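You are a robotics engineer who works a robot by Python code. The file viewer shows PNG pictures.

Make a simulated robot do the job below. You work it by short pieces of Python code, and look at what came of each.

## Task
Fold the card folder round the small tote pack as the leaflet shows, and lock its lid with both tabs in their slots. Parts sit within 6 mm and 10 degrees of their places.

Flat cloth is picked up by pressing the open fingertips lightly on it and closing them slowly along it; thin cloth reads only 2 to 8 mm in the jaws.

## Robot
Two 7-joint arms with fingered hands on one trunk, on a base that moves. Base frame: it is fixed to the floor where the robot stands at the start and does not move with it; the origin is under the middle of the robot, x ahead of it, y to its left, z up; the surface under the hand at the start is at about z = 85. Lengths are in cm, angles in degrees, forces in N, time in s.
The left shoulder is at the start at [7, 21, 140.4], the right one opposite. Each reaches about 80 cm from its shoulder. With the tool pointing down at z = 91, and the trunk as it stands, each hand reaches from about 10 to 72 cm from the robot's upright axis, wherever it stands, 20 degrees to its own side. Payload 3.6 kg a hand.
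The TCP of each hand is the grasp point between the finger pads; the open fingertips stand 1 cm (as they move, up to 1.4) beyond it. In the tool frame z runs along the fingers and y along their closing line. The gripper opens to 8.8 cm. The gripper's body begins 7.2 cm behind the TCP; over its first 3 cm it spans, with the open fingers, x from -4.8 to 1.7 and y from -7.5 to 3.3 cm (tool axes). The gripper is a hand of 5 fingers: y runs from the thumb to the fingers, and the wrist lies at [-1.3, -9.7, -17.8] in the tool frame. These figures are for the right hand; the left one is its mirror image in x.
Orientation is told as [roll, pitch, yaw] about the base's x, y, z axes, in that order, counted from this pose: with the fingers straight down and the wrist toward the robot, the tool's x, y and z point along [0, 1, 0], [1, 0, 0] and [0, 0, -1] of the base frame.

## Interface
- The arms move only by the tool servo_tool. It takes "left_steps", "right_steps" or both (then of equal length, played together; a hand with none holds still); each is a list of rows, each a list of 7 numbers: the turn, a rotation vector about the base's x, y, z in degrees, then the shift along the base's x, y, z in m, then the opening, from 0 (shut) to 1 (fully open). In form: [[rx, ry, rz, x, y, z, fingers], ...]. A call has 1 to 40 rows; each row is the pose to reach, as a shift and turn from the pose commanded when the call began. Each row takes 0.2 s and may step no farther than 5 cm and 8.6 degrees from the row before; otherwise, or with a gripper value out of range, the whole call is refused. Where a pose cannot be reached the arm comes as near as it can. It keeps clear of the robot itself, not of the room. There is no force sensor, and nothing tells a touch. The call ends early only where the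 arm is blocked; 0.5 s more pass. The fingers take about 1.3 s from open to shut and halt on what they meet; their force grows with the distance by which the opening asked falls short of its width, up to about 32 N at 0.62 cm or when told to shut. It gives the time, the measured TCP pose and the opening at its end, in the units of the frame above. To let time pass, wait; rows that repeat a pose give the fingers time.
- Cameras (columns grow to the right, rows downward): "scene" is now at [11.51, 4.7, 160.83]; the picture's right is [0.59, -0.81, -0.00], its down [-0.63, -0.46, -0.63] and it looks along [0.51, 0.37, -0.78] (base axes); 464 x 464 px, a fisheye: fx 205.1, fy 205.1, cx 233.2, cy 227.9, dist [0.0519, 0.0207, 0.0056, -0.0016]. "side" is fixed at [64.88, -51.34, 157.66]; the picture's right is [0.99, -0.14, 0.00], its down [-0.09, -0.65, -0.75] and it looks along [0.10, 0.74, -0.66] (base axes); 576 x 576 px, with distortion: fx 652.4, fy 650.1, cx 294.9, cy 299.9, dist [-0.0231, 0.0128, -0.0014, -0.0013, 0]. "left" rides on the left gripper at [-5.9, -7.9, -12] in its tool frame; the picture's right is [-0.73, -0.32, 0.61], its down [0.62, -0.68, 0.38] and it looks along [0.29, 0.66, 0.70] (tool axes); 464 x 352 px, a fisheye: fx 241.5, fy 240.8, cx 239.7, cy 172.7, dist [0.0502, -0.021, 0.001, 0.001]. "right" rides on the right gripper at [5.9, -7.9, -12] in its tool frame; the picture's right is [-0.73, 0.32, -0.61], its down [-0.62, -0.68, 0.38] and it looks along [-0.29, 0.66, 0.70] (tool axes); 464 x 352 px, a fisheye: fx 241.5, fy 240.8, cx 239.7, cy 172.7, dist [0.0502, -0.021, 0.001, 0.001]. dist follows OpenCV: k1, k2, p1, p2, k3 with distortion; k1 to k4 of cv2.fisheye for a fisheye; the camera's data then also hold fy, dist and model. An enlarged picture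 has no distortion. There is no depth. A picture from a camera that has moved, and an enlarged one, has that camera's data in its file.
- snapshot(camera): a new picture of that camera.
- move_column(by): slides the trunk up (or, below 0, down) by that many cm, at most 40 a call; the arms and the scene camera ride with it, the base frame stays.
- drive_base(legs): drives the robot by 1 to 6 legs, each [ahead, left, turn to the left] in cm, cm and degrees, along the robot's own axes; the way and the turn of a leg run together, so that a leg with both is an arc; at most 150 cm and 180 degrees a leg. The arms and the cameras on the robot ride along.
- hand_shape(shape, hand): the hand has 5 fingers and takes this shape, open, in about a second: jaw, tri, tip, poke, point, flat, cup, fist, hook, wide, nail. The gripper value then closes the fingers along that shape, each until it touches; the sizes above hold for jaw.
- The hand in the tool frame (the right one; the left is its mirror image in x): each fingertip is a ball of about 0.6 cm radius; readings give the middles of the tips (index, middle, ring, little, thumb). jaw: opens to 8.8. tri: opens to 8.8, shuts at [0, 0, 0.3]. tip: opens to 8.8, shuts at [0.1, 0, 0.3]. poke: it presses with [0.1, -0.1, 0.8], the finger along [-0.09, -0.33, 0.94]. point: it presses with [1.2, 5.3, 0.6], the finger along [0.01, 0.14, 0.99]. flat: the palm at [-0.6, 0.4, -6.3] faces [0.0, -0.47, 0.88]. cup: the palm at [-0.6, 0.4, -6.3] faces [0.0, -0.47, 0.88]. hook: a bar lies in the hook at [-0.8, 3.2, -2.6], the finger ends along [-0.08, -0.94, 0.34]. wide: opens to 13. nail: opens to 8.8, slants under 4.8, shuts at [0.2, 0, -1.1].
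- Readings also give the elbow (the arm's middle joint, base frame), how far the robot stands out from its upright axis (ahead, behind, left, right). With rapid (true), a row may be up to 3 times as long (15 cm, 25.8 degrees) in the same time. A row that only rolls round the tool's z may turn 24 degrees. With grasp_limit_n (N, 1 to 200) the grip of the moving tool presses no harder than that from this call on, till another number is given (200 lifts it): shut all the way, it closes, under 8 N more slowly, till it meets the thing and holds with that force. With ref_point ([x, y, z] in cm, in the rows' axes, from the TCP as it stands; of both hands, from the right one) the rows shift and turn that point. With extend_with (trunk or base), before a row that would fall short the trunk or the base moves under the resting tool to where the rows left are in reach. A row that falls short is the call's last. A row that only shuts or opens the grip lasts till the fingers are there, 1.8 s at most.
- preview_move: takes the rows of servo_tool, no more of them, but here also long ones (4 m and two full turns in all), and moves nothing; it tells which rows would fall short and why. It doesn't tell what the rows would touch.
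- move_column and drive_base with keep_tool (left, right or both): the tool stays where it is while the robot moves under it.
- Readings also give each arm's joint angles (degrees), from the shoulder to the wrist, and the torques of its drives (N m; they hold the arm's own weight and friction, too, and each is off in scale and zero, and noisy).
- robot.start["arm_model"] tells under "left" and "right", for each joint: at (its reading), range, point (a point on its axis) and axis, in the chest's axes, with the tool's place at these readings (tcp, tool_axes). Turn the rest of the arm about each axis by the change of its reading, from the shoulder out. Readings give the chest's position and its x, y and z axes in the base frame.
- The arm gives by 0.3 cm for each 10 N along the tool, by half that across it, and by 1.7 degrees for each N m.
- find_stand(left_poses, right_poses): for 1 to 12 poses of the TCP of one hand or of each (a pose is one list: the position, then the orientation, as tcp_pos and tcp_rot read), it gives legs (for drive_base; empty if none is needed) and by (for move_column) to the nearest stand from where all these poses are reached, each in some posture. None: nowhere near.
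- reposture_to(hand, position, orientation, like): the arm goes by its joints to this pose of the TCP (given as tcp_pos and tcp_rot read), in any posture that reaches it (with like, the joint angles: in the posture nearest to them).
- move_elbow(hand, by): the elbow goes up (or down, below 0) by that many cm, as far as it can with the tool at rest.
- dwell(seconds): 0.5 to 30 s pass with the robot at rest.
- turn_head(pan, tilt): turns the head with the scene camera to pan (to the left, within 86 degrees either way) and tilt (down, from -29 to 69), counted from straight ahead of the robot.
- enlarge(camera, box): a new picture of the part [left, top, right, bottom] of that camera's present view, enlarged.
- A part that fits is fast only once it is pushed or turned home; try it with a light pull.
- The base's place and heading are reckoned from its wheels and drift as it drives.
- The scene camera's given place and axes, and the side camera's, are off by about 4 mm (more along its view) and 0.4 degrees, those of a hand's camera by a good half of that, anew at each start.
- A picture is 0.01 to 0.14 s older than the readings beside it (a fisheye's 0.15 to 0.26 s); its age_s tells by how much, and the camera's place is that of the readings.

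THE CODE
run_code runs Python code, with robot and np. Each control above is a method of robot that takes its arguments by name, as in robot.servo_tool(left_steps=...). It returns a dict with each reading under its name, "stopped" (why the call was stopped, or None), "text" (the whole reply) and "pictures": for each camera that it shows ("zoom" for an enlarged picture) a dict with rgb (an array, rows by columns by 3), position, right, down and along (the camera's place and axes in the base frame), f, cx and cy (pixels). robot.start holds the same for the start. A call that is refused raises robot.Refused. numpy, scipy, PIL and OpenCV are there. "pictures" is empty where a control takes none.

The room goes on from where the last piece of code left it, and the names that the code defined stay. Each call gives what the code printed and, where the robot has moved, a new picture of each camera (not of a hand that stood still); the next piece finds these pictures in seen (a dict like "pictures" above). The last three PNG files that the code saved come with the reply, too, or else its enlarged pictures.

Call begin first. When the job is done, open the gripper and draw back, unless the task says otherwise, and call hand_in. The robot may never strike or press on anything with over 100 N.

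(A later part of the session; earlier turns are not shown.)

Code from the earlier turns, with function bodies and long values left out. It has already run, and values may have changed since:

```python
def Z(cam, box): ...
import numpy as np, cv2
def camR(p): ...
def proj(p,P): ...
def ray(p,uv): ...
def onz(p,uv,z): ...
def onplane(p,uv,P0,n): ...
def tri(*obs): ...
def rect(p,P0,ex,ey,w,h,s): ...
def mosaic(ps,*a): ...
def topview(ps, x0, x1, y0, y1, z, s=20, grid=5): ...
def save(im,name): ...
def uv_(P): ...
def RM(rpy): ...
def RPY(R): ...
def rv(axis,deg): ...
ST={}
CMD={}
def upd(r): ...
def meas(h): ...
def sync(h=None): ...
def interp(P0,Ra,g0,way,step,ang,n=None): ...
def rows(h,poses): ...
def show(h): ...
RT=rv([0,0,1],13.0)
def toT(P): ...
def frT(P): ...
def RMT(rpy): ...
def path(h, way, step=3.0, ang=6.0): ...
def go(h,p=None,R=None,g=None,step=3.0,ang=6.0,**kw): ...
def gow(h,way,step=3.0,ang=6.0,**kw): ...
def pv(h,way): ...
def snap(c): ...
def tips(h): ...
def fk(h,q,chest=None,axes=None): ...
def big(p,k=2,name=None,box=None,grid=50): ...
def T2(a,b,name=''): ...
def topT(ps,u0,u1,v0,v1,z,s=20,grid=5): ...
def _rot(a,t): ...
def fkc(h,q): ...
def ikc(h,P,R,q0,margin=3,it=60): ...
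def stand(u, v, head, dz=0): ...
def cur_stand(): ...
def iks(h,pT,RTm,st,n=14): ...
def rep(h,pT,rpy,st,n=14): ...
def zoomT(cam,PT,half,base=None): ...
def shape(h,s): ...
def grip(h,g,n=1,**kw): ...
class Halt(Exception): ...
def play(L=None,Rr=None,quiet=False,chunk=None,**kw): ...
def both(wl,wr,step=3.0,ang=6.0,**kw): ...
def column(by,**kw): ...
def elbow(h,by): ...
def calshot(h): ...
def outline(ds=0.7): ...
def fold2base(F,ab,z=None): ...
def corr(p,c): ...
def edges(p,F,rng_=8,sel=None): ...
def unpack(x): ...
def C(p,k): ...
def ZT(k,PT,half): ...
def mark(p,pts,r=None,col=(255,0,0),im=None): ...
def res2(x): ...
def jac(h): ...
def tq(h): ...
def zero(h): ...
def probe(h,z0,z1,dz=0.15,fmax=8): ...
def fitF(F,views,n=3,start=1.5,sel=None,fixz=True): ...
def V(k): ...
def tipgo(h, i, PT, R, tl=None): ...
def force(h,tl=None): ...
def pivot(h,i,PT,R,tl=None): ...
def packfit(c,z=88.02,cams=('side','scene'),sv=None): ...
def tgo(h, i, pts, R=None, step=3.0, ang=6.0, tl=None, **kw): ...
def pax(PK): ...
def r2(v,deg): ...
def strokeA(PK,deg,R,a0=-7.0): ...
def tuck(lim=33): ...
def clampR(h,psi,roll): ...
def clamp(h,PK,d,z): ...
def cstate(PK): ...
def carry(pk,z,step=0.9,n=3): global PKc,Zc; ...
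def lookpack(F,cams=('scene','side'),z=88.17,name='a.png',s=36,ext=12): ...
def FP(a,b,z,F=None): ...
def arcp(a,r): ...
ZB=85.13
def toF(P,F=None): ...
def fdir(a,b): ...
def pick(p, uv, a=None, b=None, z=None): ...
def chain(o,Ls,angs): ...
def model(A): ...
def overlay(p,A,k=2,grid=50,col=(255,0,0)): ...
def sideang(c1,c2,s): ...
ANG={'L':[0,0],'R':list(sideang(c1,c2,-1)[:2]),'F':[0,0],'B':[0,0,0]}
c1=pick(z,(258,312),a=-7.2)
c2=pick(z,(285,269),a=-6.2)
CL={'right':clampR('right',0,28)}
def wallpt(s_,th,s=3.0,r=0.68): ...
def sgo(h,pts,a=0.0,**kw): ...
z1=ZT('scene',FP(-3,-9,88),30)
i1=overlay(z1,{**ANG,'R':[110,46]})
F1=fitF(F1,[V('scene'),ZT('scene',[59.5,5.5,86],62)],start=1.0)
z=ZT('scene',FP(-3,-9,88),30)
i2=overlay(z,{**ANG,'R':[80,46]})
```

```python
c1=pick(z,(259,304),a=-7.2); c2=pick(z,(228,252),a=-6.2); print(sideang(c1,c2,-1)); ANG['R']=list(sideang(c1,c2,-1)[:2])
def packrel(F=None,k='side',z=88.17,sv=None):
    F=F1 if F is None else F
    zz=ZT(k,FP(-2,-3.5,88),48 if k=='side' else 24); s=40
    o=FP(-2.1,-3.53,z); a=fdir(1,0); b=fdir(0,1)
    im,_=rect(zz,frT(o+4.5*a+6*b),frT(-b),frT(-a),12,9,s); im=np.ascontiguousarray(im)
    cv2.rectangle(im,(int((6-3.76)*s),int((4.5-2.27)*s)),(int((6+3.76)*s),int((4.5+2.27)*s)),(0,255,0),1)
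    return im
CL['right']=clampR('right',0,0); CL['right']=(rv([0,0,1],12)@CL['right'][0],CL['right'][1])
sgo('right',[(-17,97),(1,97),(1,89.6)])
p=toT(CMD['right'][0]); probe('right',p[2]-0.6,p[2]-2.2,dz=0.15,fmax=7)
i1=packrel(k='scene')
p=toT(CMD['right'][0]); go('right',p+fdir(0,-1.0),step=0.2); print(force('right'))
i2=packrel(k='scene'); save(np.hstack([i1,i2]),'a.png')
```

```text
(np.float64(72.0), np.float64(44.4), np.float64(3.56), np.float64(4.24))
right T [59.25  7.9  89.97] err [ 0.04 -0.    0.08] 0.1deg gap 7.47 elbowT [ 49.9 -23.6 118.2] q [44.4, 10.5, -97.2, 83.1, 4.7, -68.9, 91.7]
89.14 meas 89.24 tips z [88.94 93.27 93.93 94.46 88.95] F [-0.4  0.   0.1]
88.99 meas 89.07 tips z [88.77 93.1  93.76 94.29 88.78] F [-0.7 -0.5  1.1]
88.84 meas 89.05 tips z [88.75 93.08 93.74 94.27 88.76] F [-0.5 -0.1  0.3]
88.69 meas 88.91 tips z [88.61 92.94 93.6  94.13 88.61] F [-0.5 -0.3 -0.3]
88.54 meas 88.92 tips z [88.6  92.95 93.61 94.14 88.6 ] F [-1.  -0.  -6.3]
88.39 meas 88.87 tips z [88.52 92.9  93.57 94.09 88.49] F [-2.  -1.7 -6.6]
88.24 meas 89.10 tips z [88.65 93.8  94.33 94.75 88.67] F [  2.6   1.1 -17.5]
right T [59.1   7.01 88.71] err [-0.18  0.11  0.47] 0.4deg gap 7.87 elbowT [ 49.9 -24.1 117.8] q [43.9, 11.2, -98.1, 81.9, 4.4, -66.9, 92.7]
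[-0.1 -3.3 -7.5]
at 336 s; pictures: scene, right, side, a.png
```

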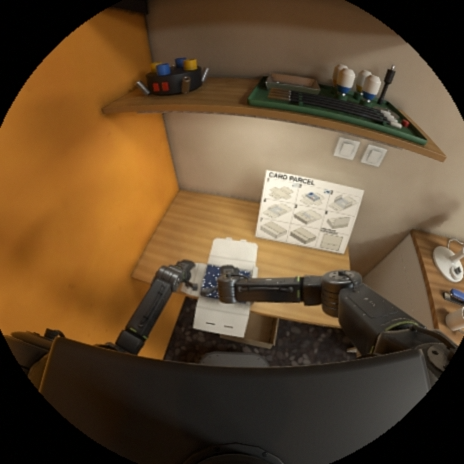

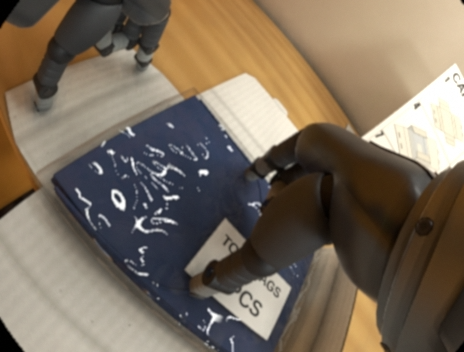

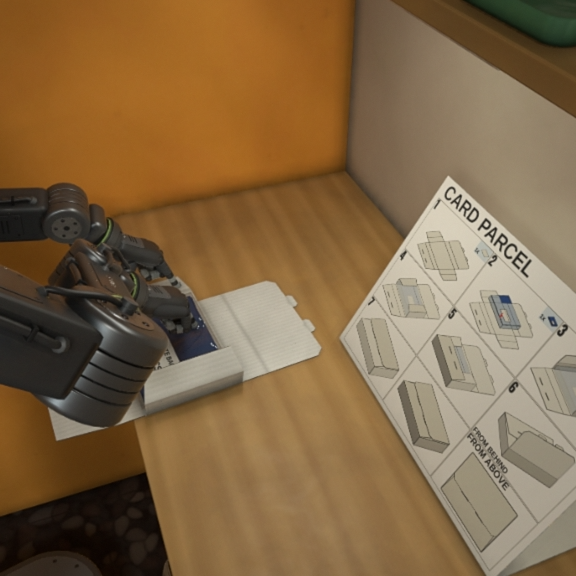

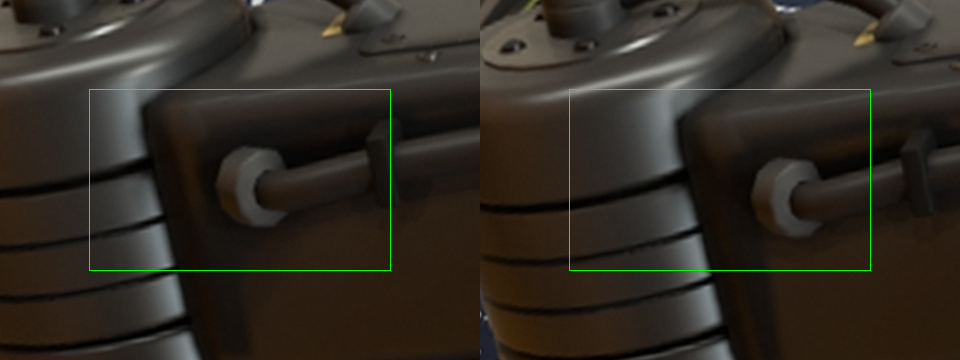

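```python
def rectF(p,a0,a1,b0,b1,z,s=30):
    im,m=rect(p,frT(FP(a1,b1,z)),frT(-fdir(0,1)),frT(-fdir(1,0)),b1-b0,a1-a0,s); im=np.ascontiguousarray(im)
    def box(ca,cb,ha,hb,col): cv2.rectangle(im,(int((b1-cb-hb)*s),int((a1-ca-ha)*s)),(int((b1-cb+hb)*s),int((a1-ca+ha)*s)),col,1)
    if z>87: box(-2.1,-3.53,2.27,3.76,(0,255,0)); box(0,0,6.9,9.4,(255,0,0))
    else: box(0,0,7.37,9.9,(0,0,255)); box(0,0,6.9,9.4,(255,0,0))
    return im
pl=V('left'); pr=V('right')
save(np.vstack([np.hstack([rectF(p,-10,10,-12,14,z) for z in (85.25,88.17)]) for p in (pl,pr)]),'a.png')
```

```text
at 336 s; pictures: a.png
```

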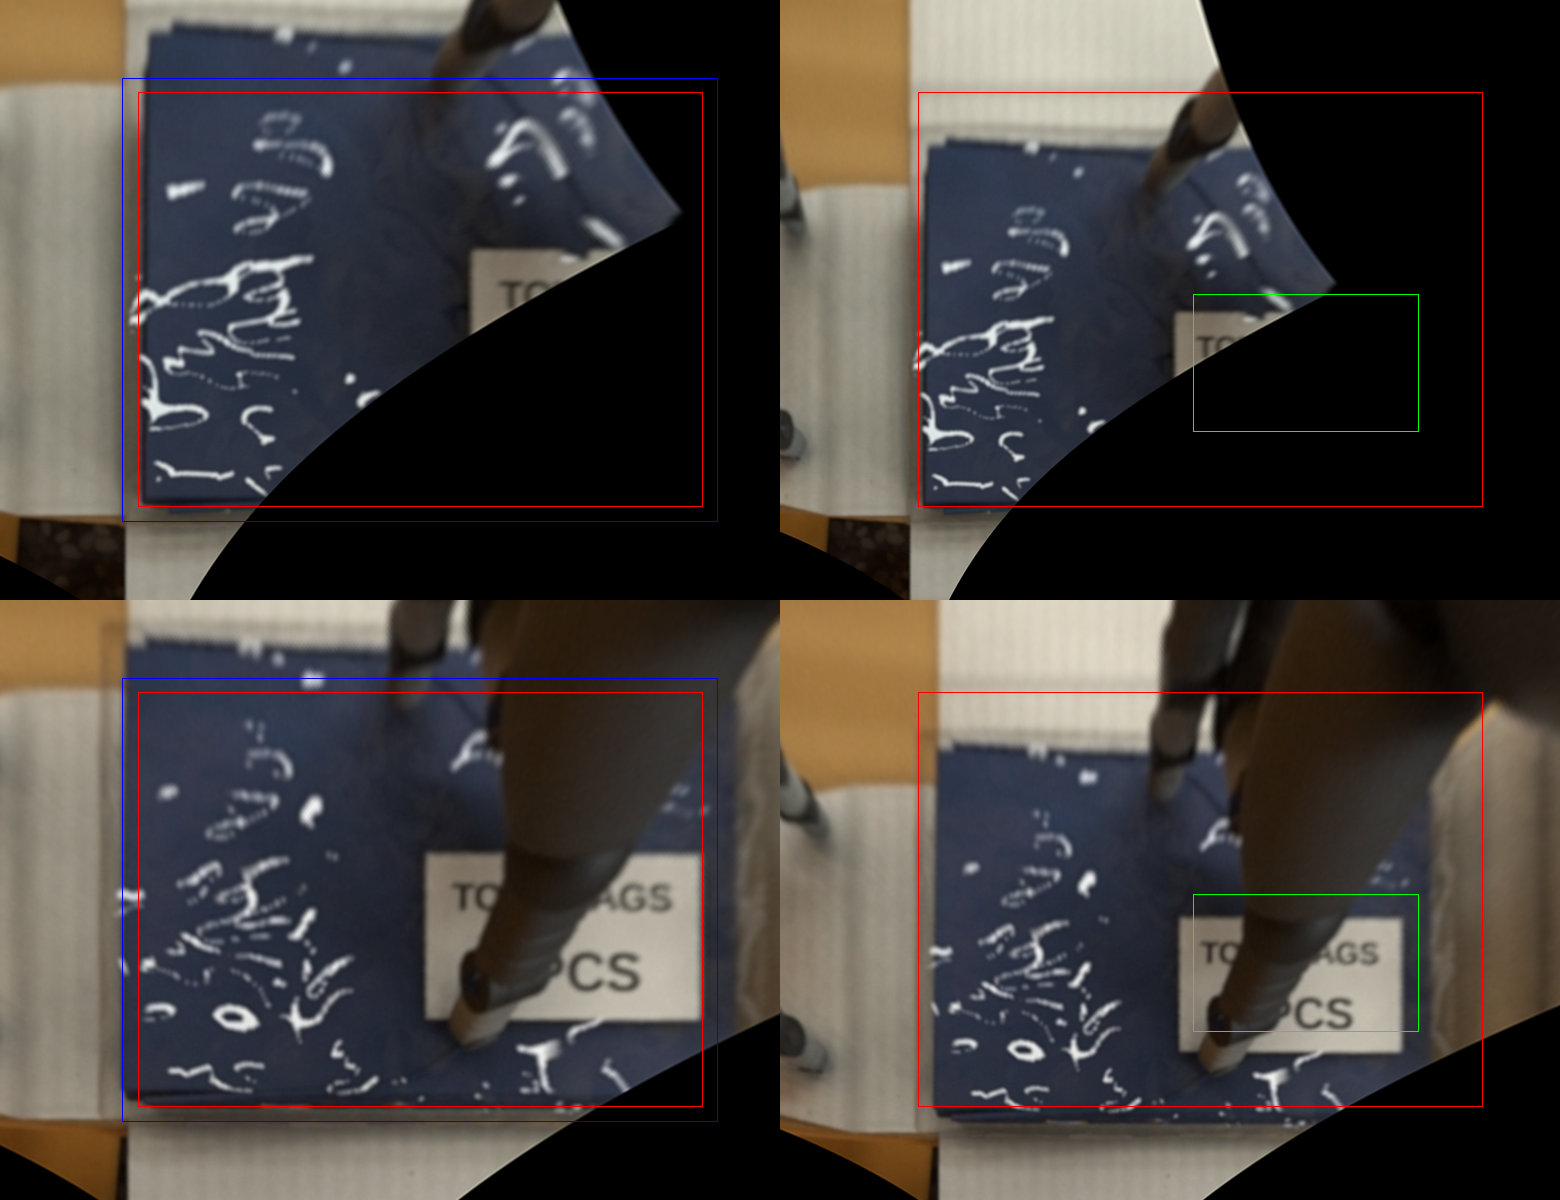

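```python
def labelrel(p,z=88.17,s=30,verbose=True):
    a0,a1,b0,b1=-6.5,2.5,-9.5,2.5
    im,m=rect(p,frT(FP(a1,b1,z)),frT(-fdir(0,1)),frT(-fdir(1,0)),b1-b0,a1-a0,s); g=im.astype(float)
    g[...,2]=g[...,2]; w=cv2.GaussianBlur(g[...,0]-0.3*g[...,2],(0,0),1.0)
    gy,gx=np.gradient(w); best=[]
    from scipy.ndimage import map_coordinates as mc
    ta=np.linspace(-2.1,2.1,15); tb=np.linspace(-3.5,3.5,25)
    def score(x):
        sc=0
        for (A,B,G,sg) in ((ta,0*ta+3.76,gx,1),(ta,0*ta-3.76,gx,-1),(0*tb+2.27,tb,gy,1),(0*tb-2.27,tb,gy,-1)):
            A=A-2.1;B=B-3.53; c,s_=np.cos(np.radians(x[2])),np.sin(np.radians(x[2]))
            a=x[0]+c*A-s_*B; b=x[1]+s_*A+c*B
            sc+=np.clip(sg*mc(G,[(a1-a)*s-.5,(b1-b)*s-.5],order=1),0,15).sum()
        return -sc
    from scipy.optimize import minimize
    c=min(((score([i,j,k]),i,j,k) for i in np.arange(-1.2,1.21,.1) for j in np.arange(-1.2,1.21,.1) for k in(-2,0,2)))
    r=minimize(score,c[1:],method='Nelder-Mead',options={'initial_simplex':np.array(c[1:])+np.r_[[[0,0,0]],np.diag([.05,.05,.7])]})
    if verbose: print('pack offset',r.x.round(2),'score %.0f'%-r.fun)
    return r.x
for it in range(4):
    o=labelrel(V('right'))
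    if np.hypot(o[0]+0.1,o[1])<0.15: break
    p=toT(CMD['right'][0]); d=np.array([-0.1-o[0],-o[1]]); go('right',p+fdir(*d)*1.0,step=0.2,quiet=True); print(force('right'))
labelrel(V('right'))
F1=fitF(F1,[V('scene'),V('side'),V('right')],start=0.8)
```

```text
pack offset [-0.72  0.48 -0.38] score 825
[  4.7  -0.9 -13.9]
pack offset [-0.02  0.05 -0.  ] score 853
pack offset [-0.02  0.05  0.  ] score 833
folder [59.28  6.94  4.25] res 0.089 232
at 337 s; pictures: scene, right, side
```

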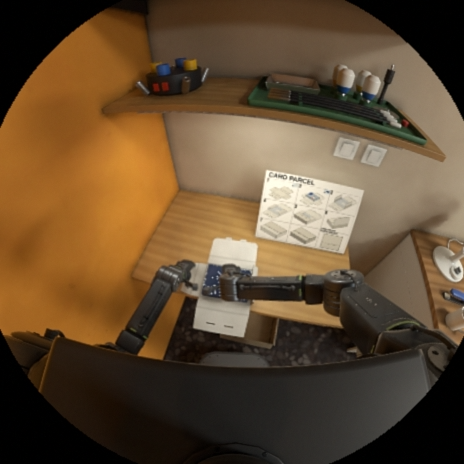

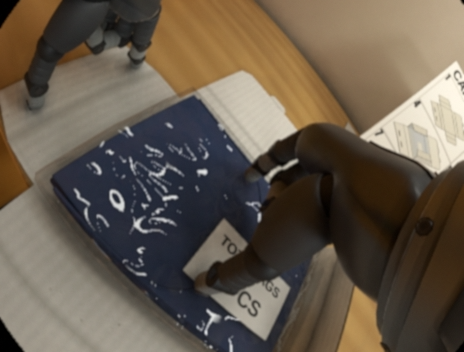

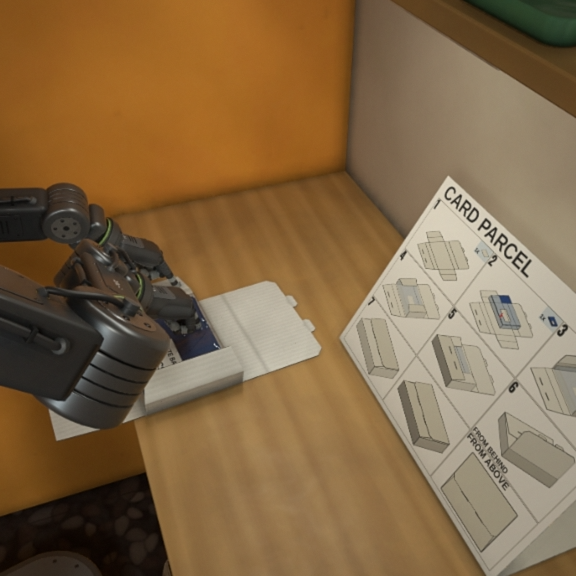

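```python
p=toT(CMD['left'][0]); go('left',p+[0,0,1.5],step=0.4,quiet=True); go('left',p+[3,1,7],quiet=True)
shape('left','nail'); grip('left',0.42); print(ST['left_fingertips'])
RL=RT@rv([0,0,1],-90+F1[2])@RM([0,-6,0])
st=cur_stand()
for yw in (-30,-60,-86):
    R=RT@rv([0,0,1],yw)@RM([0,-6,0]); rep('left',tipgo('left',4,FP(2,19.5,88),R),RT.T@R,st,8)
for yw in (-25,-50,-70):
    tgo('left',4,[(FP(2,18.5,90),RT@rv([0,0,1],yw)@RM([0,-6,0]))],ang=4)
tgo('left',4,[(FP(2,19.5,88),RL)],ang=4)
```

```text
[[-0.11, 2.35, -1.04], [0.77, -0.29, -3.97], [2.13, -0.65, -4.59], [3.04, -0.69, -5.34], [0.0, -2.51, -1.1]]
left [62.1 25.2 87.2] [  0.  -6. -30.] 8 elbow [ 32.  13. 112.] [ 34.  39. 126.] q [ 17. -12.  39.  72.  24. -71. -85.] [  54.   44. -107.   72.  155.   -1.  -84.]
left [61.1 24.3 87.2] [  0.  -6. -60.] 8 elbow [ 30.  29. 114.] [ 36.  37. 124.] q [ 19.  22. -16.  58.  72. -65. -87.] [  52.   40. -100.   58.  -32.   32.   78.]
left [60.  23.9 87.2] [  0.  -6. -86.] 8 elbow [ 35.  29. 117.] [ 39.  33. 124.] q [  32.   21.  -29.   41.   79.  -78. -110.] [  55.   30. -106.   41.  -31.   56.   59.]
left T [62.33 24.46 89.18] err [0.06 0.02 0.01] 0.4deg gap 3.66 elbowT [ 24.4  32.4 114.7] q [11.2, 32.0, -29.1, 80.3, 54.9, -37.3, -29.7]
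left T [61.67 23.34 89.14] err [ 0.09 -0.2  -0.03] 0.2deg gap 3.66 elbowT [ 27.4  33.2 115.7] q [19.0, 33.0, -33.9, 71.0, 80.1, -48.7, -66.4]
left T [60.62 23.05 89.31] err [-0.18 -0.03  0.14] 0.1deg gap 3.66 elbowT [ 30.9  32.8 117.1] q [25.4, 30.9, -36.3, 62.3, 86.7, -63.0, -87.0]
left T [60.03 23.88 87.23] err [ 0.01 -0.05  0.06] 0.2deg gap 3.66 elbowT [ 34.9  30.7 117.8] q [33.2, 25.2, -39.2, 44.0, 88.2, -73.8, -108.2]
at 352 s; pictures: scene, left, side
```

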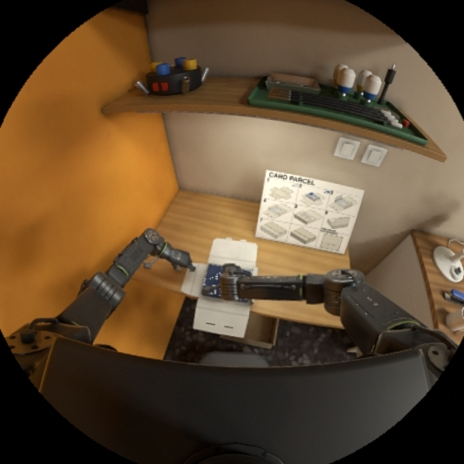

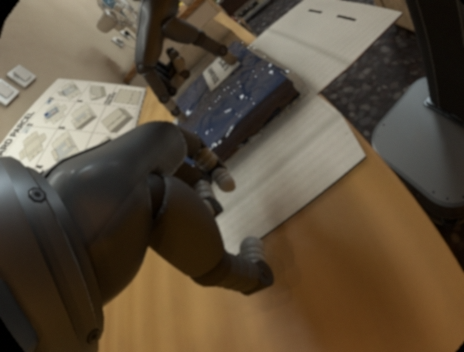

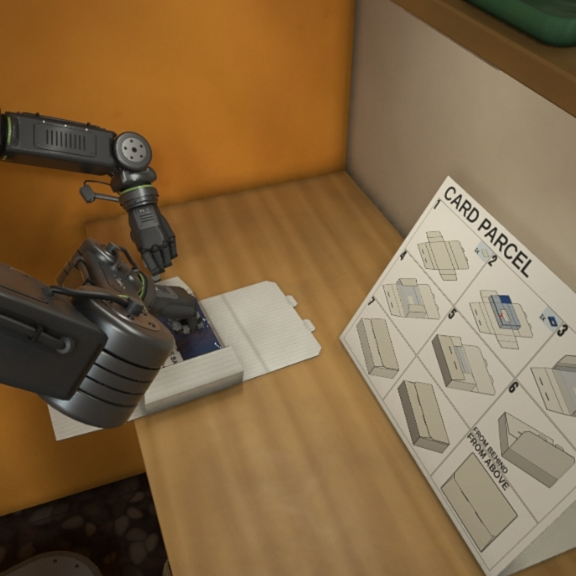

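```python
F1=fitF(F1,[V('scene'),V('side'),ZT('scene',[59.5,5.5,86],62)],start=0.8)
tgo('left',4,[FP(1,19.5,86.5)],step=1,quiet=True)
p=toT(CMD['left'][0]); probe('left',p[2]-0.5,p[2]-1.4,dz=0.1,fmax=2.2)
p=toT(CMD['left'][0]); d=fdir(0,-1)
for s in (0.8,1.1,1.3,1.5,1.7,1.9,2.1):
    go('left',p+d*s,step=0.3,quiet=True); f=force('left'); print(s,f,toF(tips('left')[4]).round(2))
    if f@d>5.5: break
z=Z('left',[180,170,310,300])
```

```text
folder [59.27  6.88  4.33] res 0.056 325
85.07 meas 85.12 tips z [86.4  89.04 89.61 90.35 85.95] F [-0.6 -0.1  1. ]
84.97 meas 84.91 tips z [86.19 88.83 89.4  90.14 85.74] F [-0.8 -0.2  1.6]
84.87 meas 84.80 tips z [86.08 88.72 89.29 90.03 85.63] F [-0.3 -0.1  0.5]
84.77 meas 84.76 tips z [86.04 88.68 89.25 89.99 85.8 ] F [-0.8  0.1 -0.4]
84.67 meas 84.77 tips z [86.05 88.69 89.27 90.02 85.76] F [-0.2 -0.4 -2.8]
0.8 [ 0.6 -2.  -3.8] [ 1.01 18.9  85.64]
1.1 [-0.7 -1.2 -1.2] [ 0.84 18.42 85.75]
1.3 [-1.3 -0.3  0.4] [ 0.78 18.17 85.57]
1.5 [-0.3 -0.8  0.6] [ 0.61 18.15 85.58]
1.7 [ 0.1 -2.4 -0.8] [ 0.78 17.85 85.54]
1.9 [ 0.6 -5.5 -0.9] [ 0.7  17.83 85.67]
at 362 s; pictures: scene, left, side, 504_zoom.png, 518_zoom.png
```

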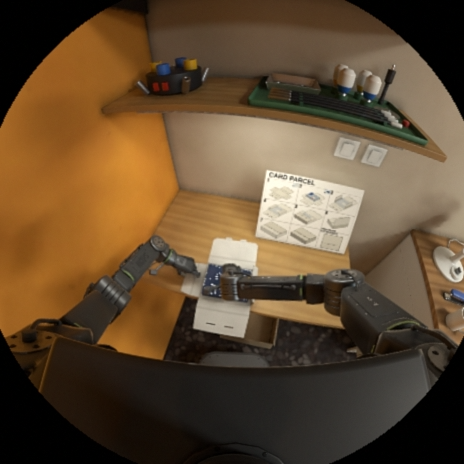

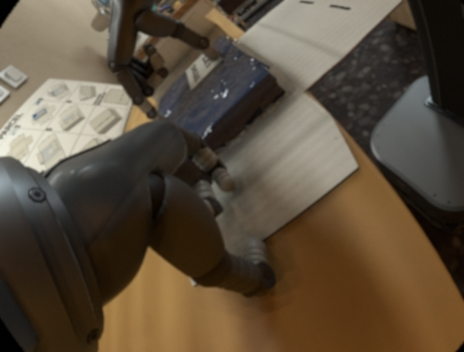

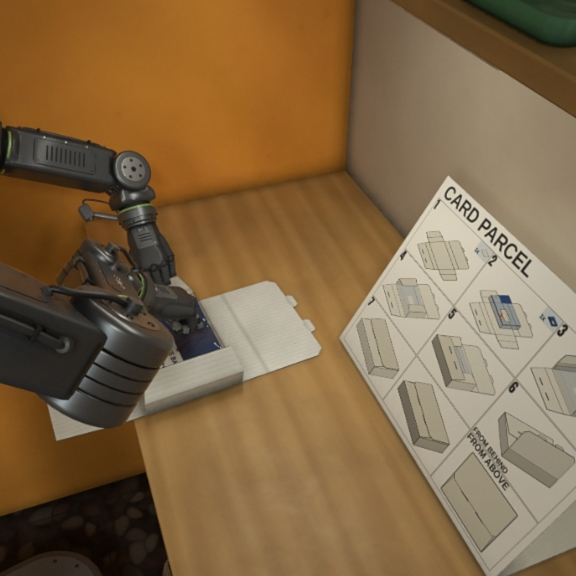

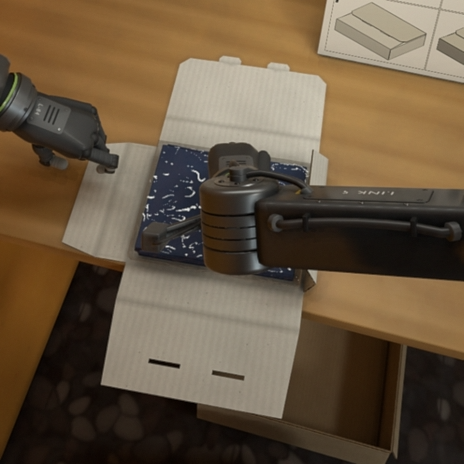

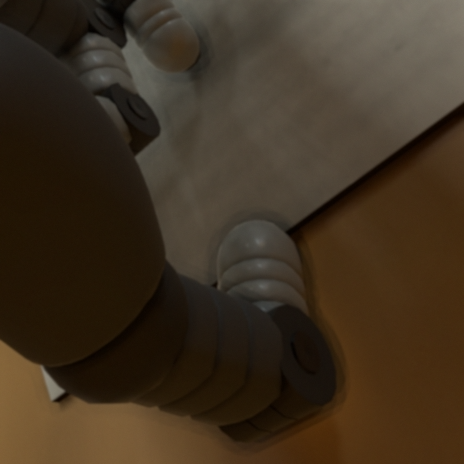

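```python
go('left',toT(CMD['left'][0])+d*0.15,quiet=True); print(force('left'))
P,Rc=CMD['left']; th_=np.array(ST['left_fingertips'][4]); p0=toT(P)
nail=toF(toT(P+Rc@th_))+[0,0.0,-0.5]; rel=np.array([nail[1]-9.9,nail[2]-85.15]); rad=np.linalg.norm(rel); a0=np.degrees(np.arctan2(rel[1],rel[0])); print(nail,rad,a0)
def arcp(a,r): return FP(nail[0],9.9+r*np.cos(np.radians(a)),85.15+r*np.sin(np.radians(a)))
off=p0-arcp(a0,rad); prev=a0; ims=[]
for a in (4,9):
    gow('left',[(arcp(x_,rad)+off,None,None) for x_ in np.linspace(prev,a,5)[1:]],quiet=True); prev=a
    print(a,force('left'),toF(tips('left')[4]).round(2)); ims.append(Z('left',[180,120,380,320])['rgb'])
save(np.hstack(ims),'a.png')
```

```text
[ 0.9 -6.7 -0.7]
[ 0.95023228 17.60812149 85.16437996] 7.708134899611205 0.10688853979849922
4 [-1.7 -7.8  2.7] [ 0.87 17.82 86.07]
9 [-2.4 -7.1  2.5] [ 0.62 17.73 86.75]
at 365 s; pictures: scene, right, left, side, a.png
```

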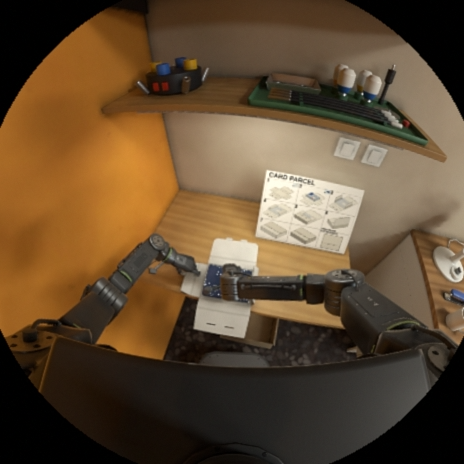

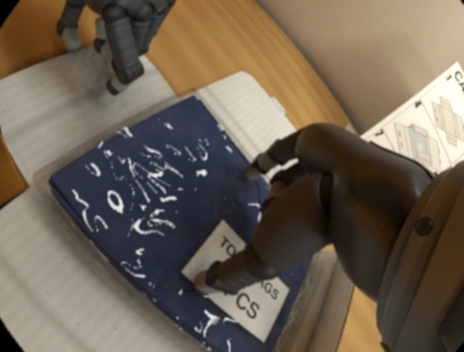

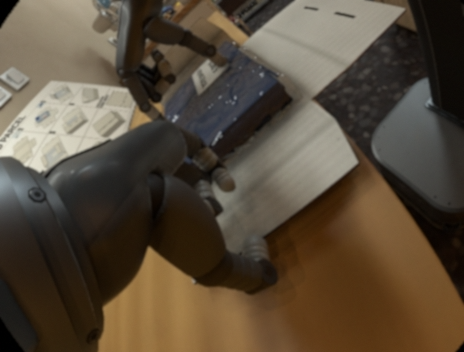

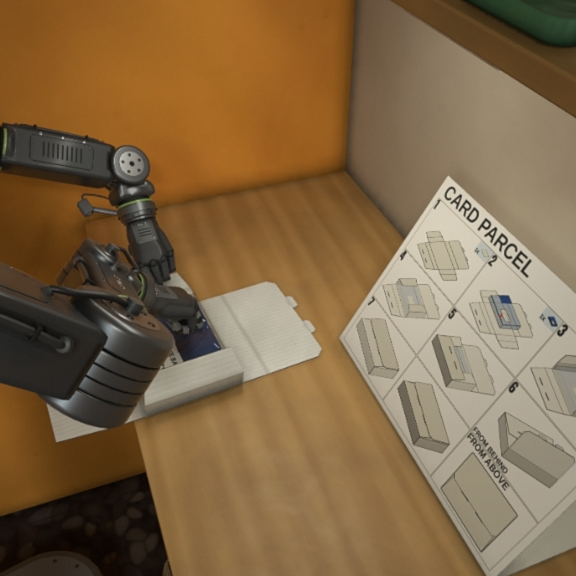

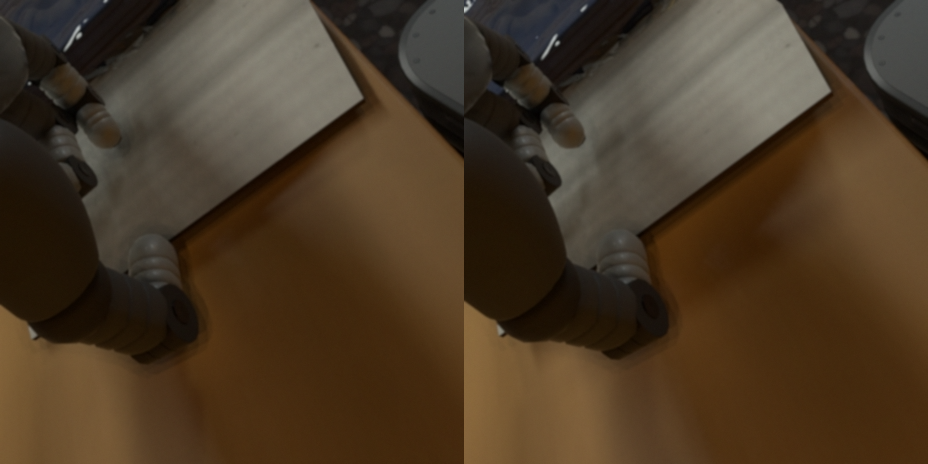

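```python
ims=[]
for a in (20,34,48):
    gow('left',[(arcp(x_,rad)+off,None,None) for x_ in np.linspace(prev,a,5)[1:]],quiet=True); prev=a
    print(a,force('left'),toF(tips('left')[4]).round(2)); ims.append(snap('right')['rgb'])
tgo('left',4,[FP(1,13.8,91.4),FP(1,12.3,91.5)],step=0.5); print(force('left')); ims.append(snap('right')['rgb'])
save(np.vstack([np.hstack(ims[:2]),np.hstack(ims[2:])]),'a.png')
tgo('left',4,[FP(1,15,92),FP(1,21,92.8)],step=0.8)
z=ZT('scene',FP(-3,12,88),30); save(big(z,2),'b.png')
```

```text
20 [-1.6 -5.2  2.6] [ 0.68 17.33 88.24]
34 [0.1 0.1 1.4] [ 0.78 15.97 89.91]
48 [0.6 0.1 1.3] [ 0.88 14.81 91.23]
left T [59.42 16.72 90.66] err [-0.18  0.09  0.08] 0.1deg gap 3.75 elbowT [ 32.   31.4 116.5] q [28.0, 27.8, -42.6, 67.0, 84.5, -69.6, -89.2]
[ 0.8 -0.8  0.9]
left T [58.95 25.25 91.78] err [ 0.   -0.06 -0.1 ] 0.2deg gap 3.75 elbowT [ 32.1  35.4 119.9] q [33.2, 36.3, -47.1, 60.5, 96.8, -72.2, -99.1]
at 374 s; pictures: scene, left, side, a.png, b.png
```

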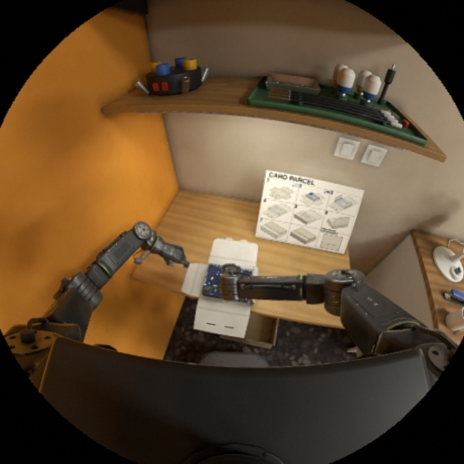

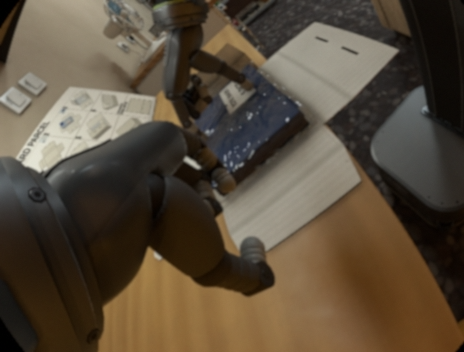

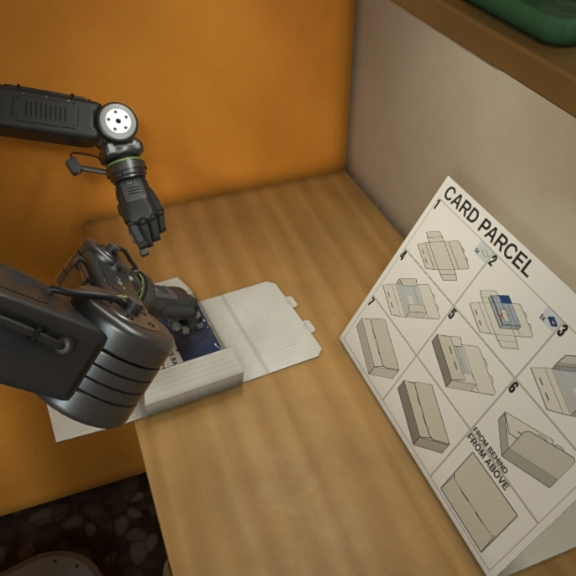

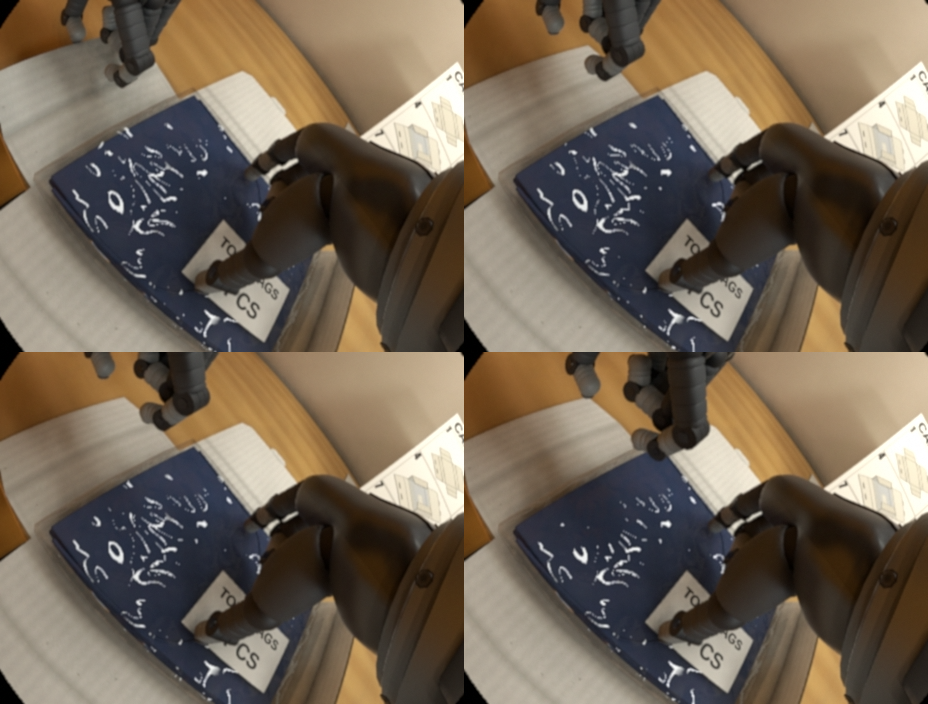

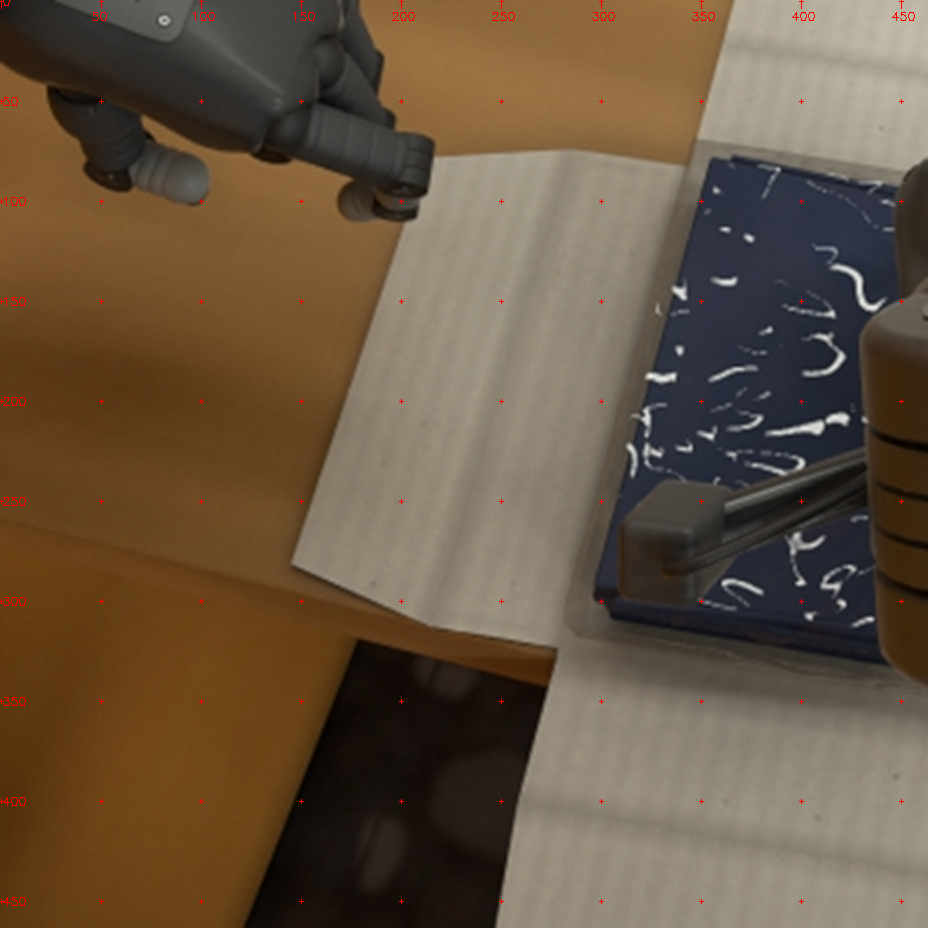

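```python
F1=fitF(F1,[V('scene'),V('side'),ZT('scene',[59.5,5.5,86],62)],start=0.8)
c1=pick(z,(214,312),a=-7.2); c2=pick(z,(145,282),a=-6.2); print(c1,c2,sideang(c1,c2,1))
tgo('left',4,[FP(1,21,88),FP(1,20,86.3)],step=1.5)
zl=ZT('left',FP(-3,17.7,85.5),60); save(overlay(zl,{**ANG,'L':[0,0]}),'a.png')
```

```text
folder [59.21  6.66  4.34] res 0.056 349
[-7.2  13.41 85.21] [-6.2  17.63 85.09] (np.float64(1.3), np.float64(357.1), np.float64(3.51), np.float64(4.22))
left T [58.82 24.19 85.47] err [-0.14  0.1   0.09] 0.2deg gap 3.75 elbowT [ 34.6  30.4 117.6] q [32.0, 24.3, -38.2, 40.9, 87.9, -73.0, -111.8]
at 377 s; pictures: scene, left, side, a.png
```

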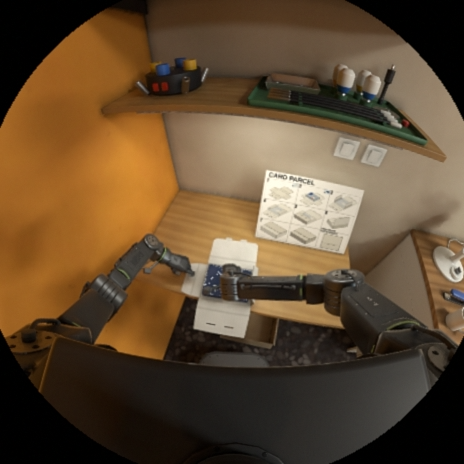

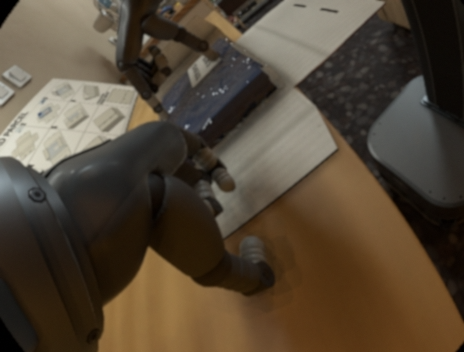

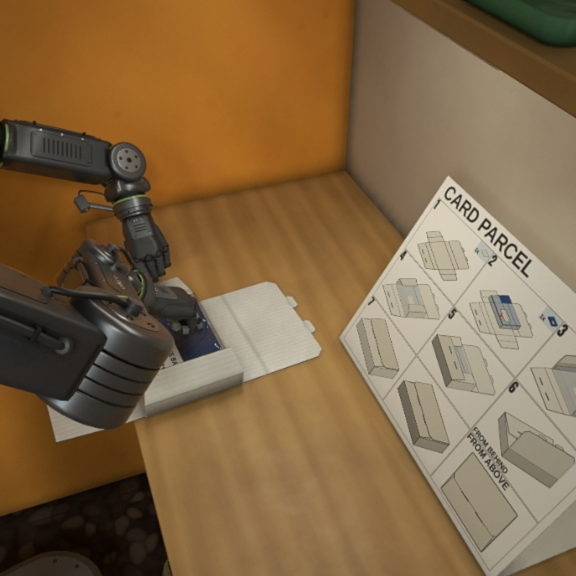

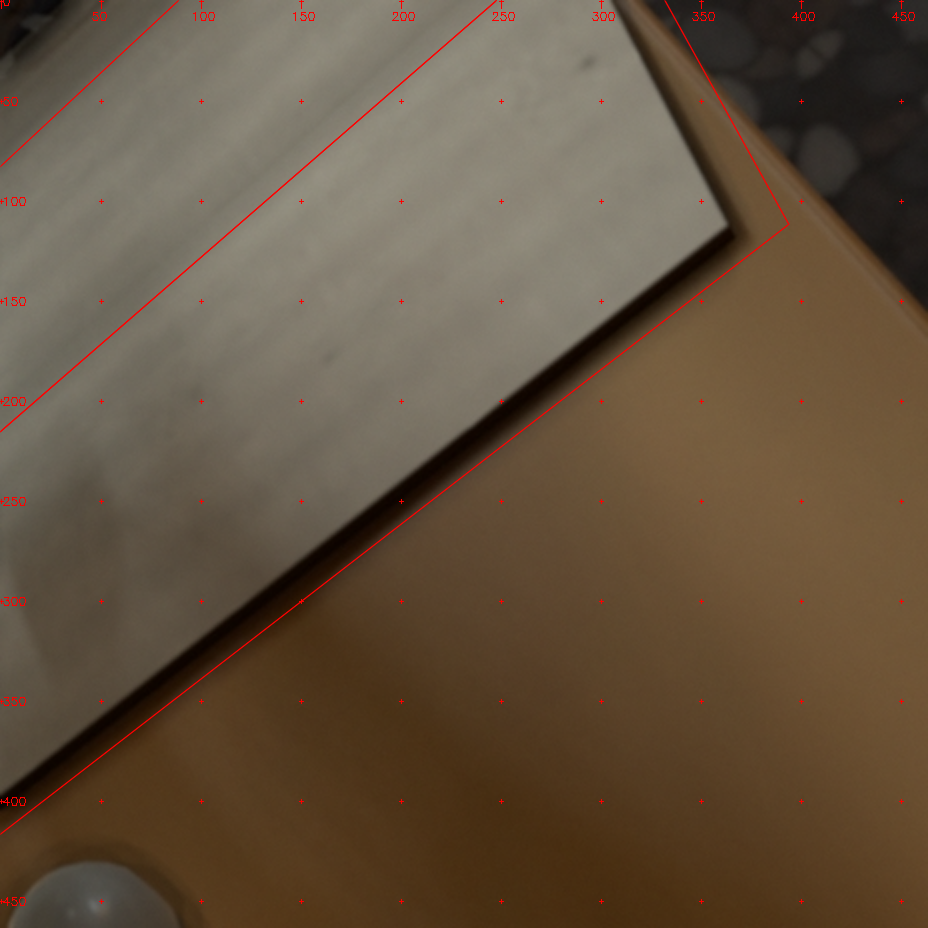

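```python
tgo('left',4,[FP(1,19.0,86.0)],step=1,quiet=True)
p=toT(CMD['left'][0]); probe('left',p[2]-0.1,p[2]-1.0,dz=0.1,fmax=1.8)
p=toT(CMD['left'][0]); d=fdir(0,-1)
for s in (0.7,1.0,1.2,1.35,1.5,1.65,1.8,1.95):
    go('left',p+d*s,step=0.3,quiet=True); f=force('left'); print(s,f,toF(tips('left')[4]).round(2))
    if f@d>7: break
P,Rc=CMD['left']; th_=np.array(ST['left_fingertips'][4]); p0=toT(P)
nail=toF(toT(P+Rc@th_))+[0,0.0,-0.5]; rel=np.array([nail[1]-9.9,nail[2]-85.15]); rad=np.linalg.norm(rel); a0=np.degrees(np.arctan2(rel[1],rel[0])); print(nail,rad,a0)
off=p0-arcp(a0,rad); prev=(a0,rad); ims=[]
for a,dr in ((5,0),(12,0.08),(19,0.25),(26,0.5),(33,0.75),(40,0.95),(48,1.1)):
    gow('left',[(arcp(*x_)+off,None,None) for x_ in np.linspace(prev,(a,rad-dr),4)[1:]],quiet=True); prev=(a,rad-dr)
    print(a,force('left'),toF(tips('left')[4]).round(2)); ims.append(snap('right')['rgb'])
save(np.vstack([np.hstack(ims[1:4]),np.hstack(ims[4:])]),'a.png')
```

```text
84.88 meas 84.83 tips z [86.11 88.75 89.32 90.07 85.75] F [ 0.2 -0.2 -0.4]
84.78 meas 84.88 tips z [86.16 88.8  89.37 90.12 85.8 ] F [-0.1 -0.  -0.1]
84.68 meas 84.63 tips z [85.91 88.55 89.13 89.87 85.55] F [ 0.8 -0.3 -2.1]
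0.7 [ 0.5 -1.9 -2.7] [ 1.01 18.44 85.56]
1.0 [ 0.8 -1.5 -2.5] [ 1.07 18.15 85.67]
1.2 [-0.3 -2.3 -3. ] [ 0.92 17.96 85.67]
1.35 [-2.1 -4.6 -0.9] [ 0.94 17.85 85.69]
1.5 [-2.2 -6.8 -2.8] [ 0.95 17.79 85.71]
1.65 [-4.3 -8.6 -1.9] [ 0.93 17.86 85.64]
[ 0.82037055 17.58320707 85.11573933] 7.683283451740776 -0.2554895122851607
5 [-0.3 -8.9  0.9] [ 0.44 17.72 86.27]
12 [ 2.  -9.7 -0.6] [ 0.62 17.48 87.38]
19 [ 0.4 -0.3  0.1] [ 0.78 16.58 87.87]
26 [ 0.3 -0.1  0.6] [ 0.75 16.07 88.8 ]
33 [0.7 0.  0.3] [ 0.99 15.47 89.35]
40 [ 0.9 -0.6 -0.1] [ 0.92 14.92 89.97]
48 [ 0.6 -0.3  0.9] [ 0.94 14.02 90.61]
at 393 s; pictures: scene, left, side, a.png
```

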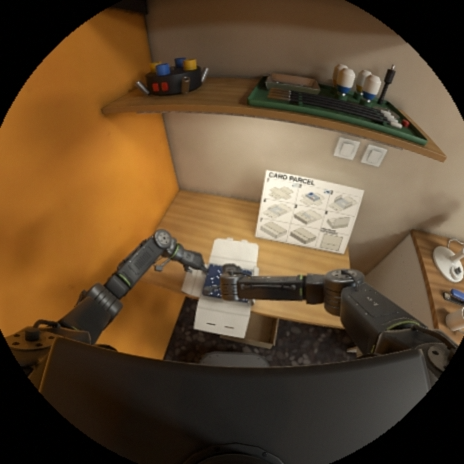

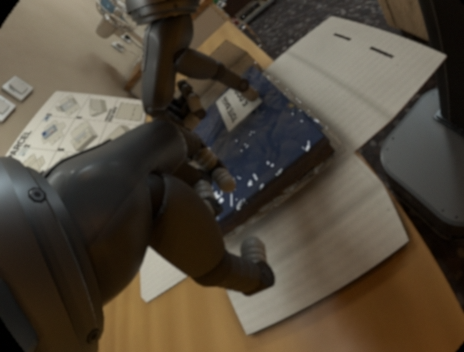

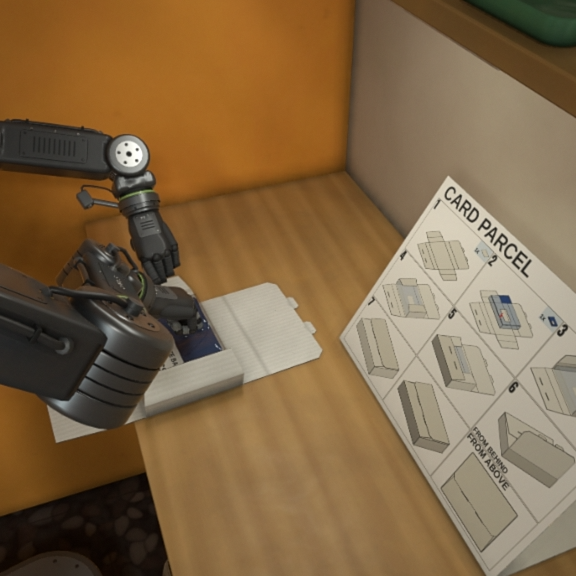

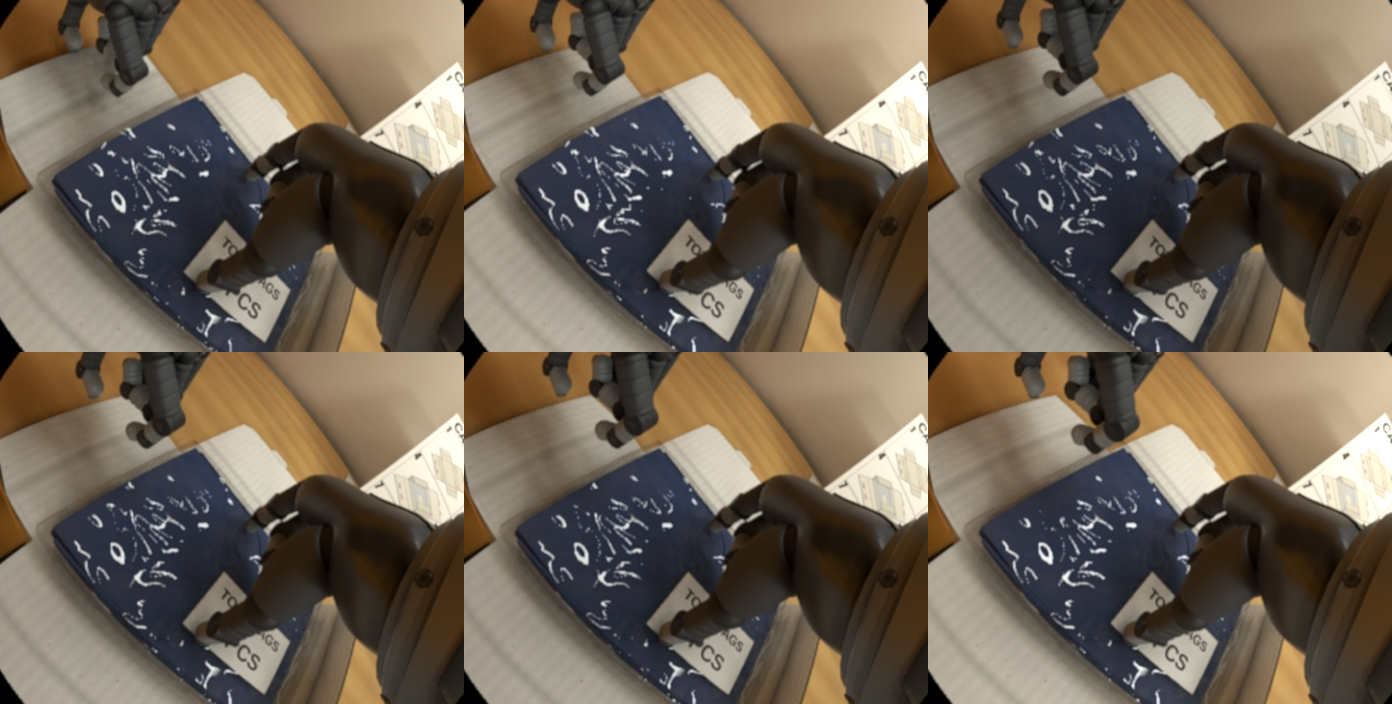

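```python
tgo('left',4,[FP(1,17,91),FP(1,20.5,89)],quiet=True)
grip('left',0.33); print(ST['left_fingertips'])
F1=fitF(F1,[V('scene'),V('side'),ZT('scene',[59.5,5.5,86],62)],start=0.8)
RL=RT@rv([0,0,1],-90+F1[2])@RM([0,-6,0])
tgo('left',4,[FP(1,19.2,86.1)],RL,step=1,quiet=True)
p=toT(CMD['left'][0]); probe('left',p[2]-0.1,p[2]-1.0,dz=0.1,fmax=2.5)
p=toT(CMD['left'][0]); d=fdir(0,-1)
for s in (0.8,1.1,1.3,1.45,1.6,1.75,1.9,2.05):
    go('left',p+d*s,step=0.3,quiet=True); f=force('left'); print(s,f,toF(tips('left')[4]).round(2))
    if f@d>6: break
P,Rc=CMD['left']; tln=np.array(ST['left_fingertips'][4])+[0,0.1,0.5]
nail=toF(toT(P+Rc@tln)); rel=np.array([nail[1]-9.9,nail[2]-85.15]); rad=np.linalg.norm(rel); a0=np.degrees(np.arctan2(rel[1],rel[0])); print(nail,rad,a0)
prev=(a0,rad,0); ims=[]
def nlift(a,dr,rot):
    global prev
    pts=[(arcp(x_[0],x_[1]),rv(frT(fdir(1,0)),x_[2])@Rc) for x_ in np.linspace(prev,(a,rad-dr,rot),5)[1:]]
    tgo('left',4,pts,tl=tln,quiet=True); prev=(a,rad-dr,rot)
    print(a,force('left'),toF(tips('left')[4]).round(2),toF(tips('left')[0]).round(2)); ims.append(snap('left')['rgb'][60:352,130:464])
for a,dr,rot in ((4,0,2),(10,0,8),(16,0.03,14),(22,0.1,20)): nlift(a,dr,rot)
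save(np.vstack([np.hstack(ims[:2]),np.hstack(ims[2:])]),'a.png')
```

```text
[[-0.11, 1.97, -1.02], [0.77, -0.29, -3.97], [2.07, -0.56, -4.7], [3.13, -0.68, -5.14], [-0.13, -2.14, -1.12]]
folder [59.23  6.5   3.92] res 0.094 340
85.01 meas 85.07 tips z [86.3  88.98 89.68 90.1  85.95] F [0.1 0.  0.5]
84.91 meas 85.02 tips z [86.25 88.94 89.63 90.06 85.9 ] F [0.4 0.3 0.1]
84.81 meas 84.77 tips z [86.   88.69 89.38 89.81 85.65] F [ 0.3 -0.2 -0.6]
84.71 meas 84.73 tips z [85.96 88.64 89.34 89.76 85.61] F [-0. -0. -0.]
84.61 meas 84.73 tips z [85.96 88.65 89.34 89.77 85.68] F [ 0.4 -0.1 -2.8]
0.8 [ 1.6 -1.8 -4.4] [ 1.01 18.43 85.71]
1.1 [ 1.  -1.7 -4.1] [ 0.89 18.14 85.73]
1.3 [ 0.6 -1.5 -2.8] [ 0.99 18.07 85.85]
1.45 [ 0.6 -1.8 -3.1] [ 1.   18.04 85.84]
1.6 [-1.7 -2.9  0. ] [ 0.91 17.79 85.64]
1.75 [-1.1 -5.7 -2.9] [ 1.03 17.8  85.72]
1.9 [-1.9 -7.4 -0.7] [ 0.89 17.87 85.62]
[ 1.05       17.34772562 84.90173395] 7.451862375939821 -1.9092179721136848
4 [-2.3 -8.2  2.4] [ 0.89 17.89 86.43] [ 0.86 13.69 86.49]
10 [-2.  -8.8  1.3] [ 0.97 17.52 87.09] [ 0.91 13.37 86.83]
16 [ 0.6 -7.7 -1.1] [ 1.06 17.15 88.02] [ 1.   13.05 87.32]
22 [ 0.7 -5.2 -1.8] [ 0.98 16.47 88.52] [ 0.9  12.63 87.52]
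at 410 s; pictures: scene, left, side, a.png
```

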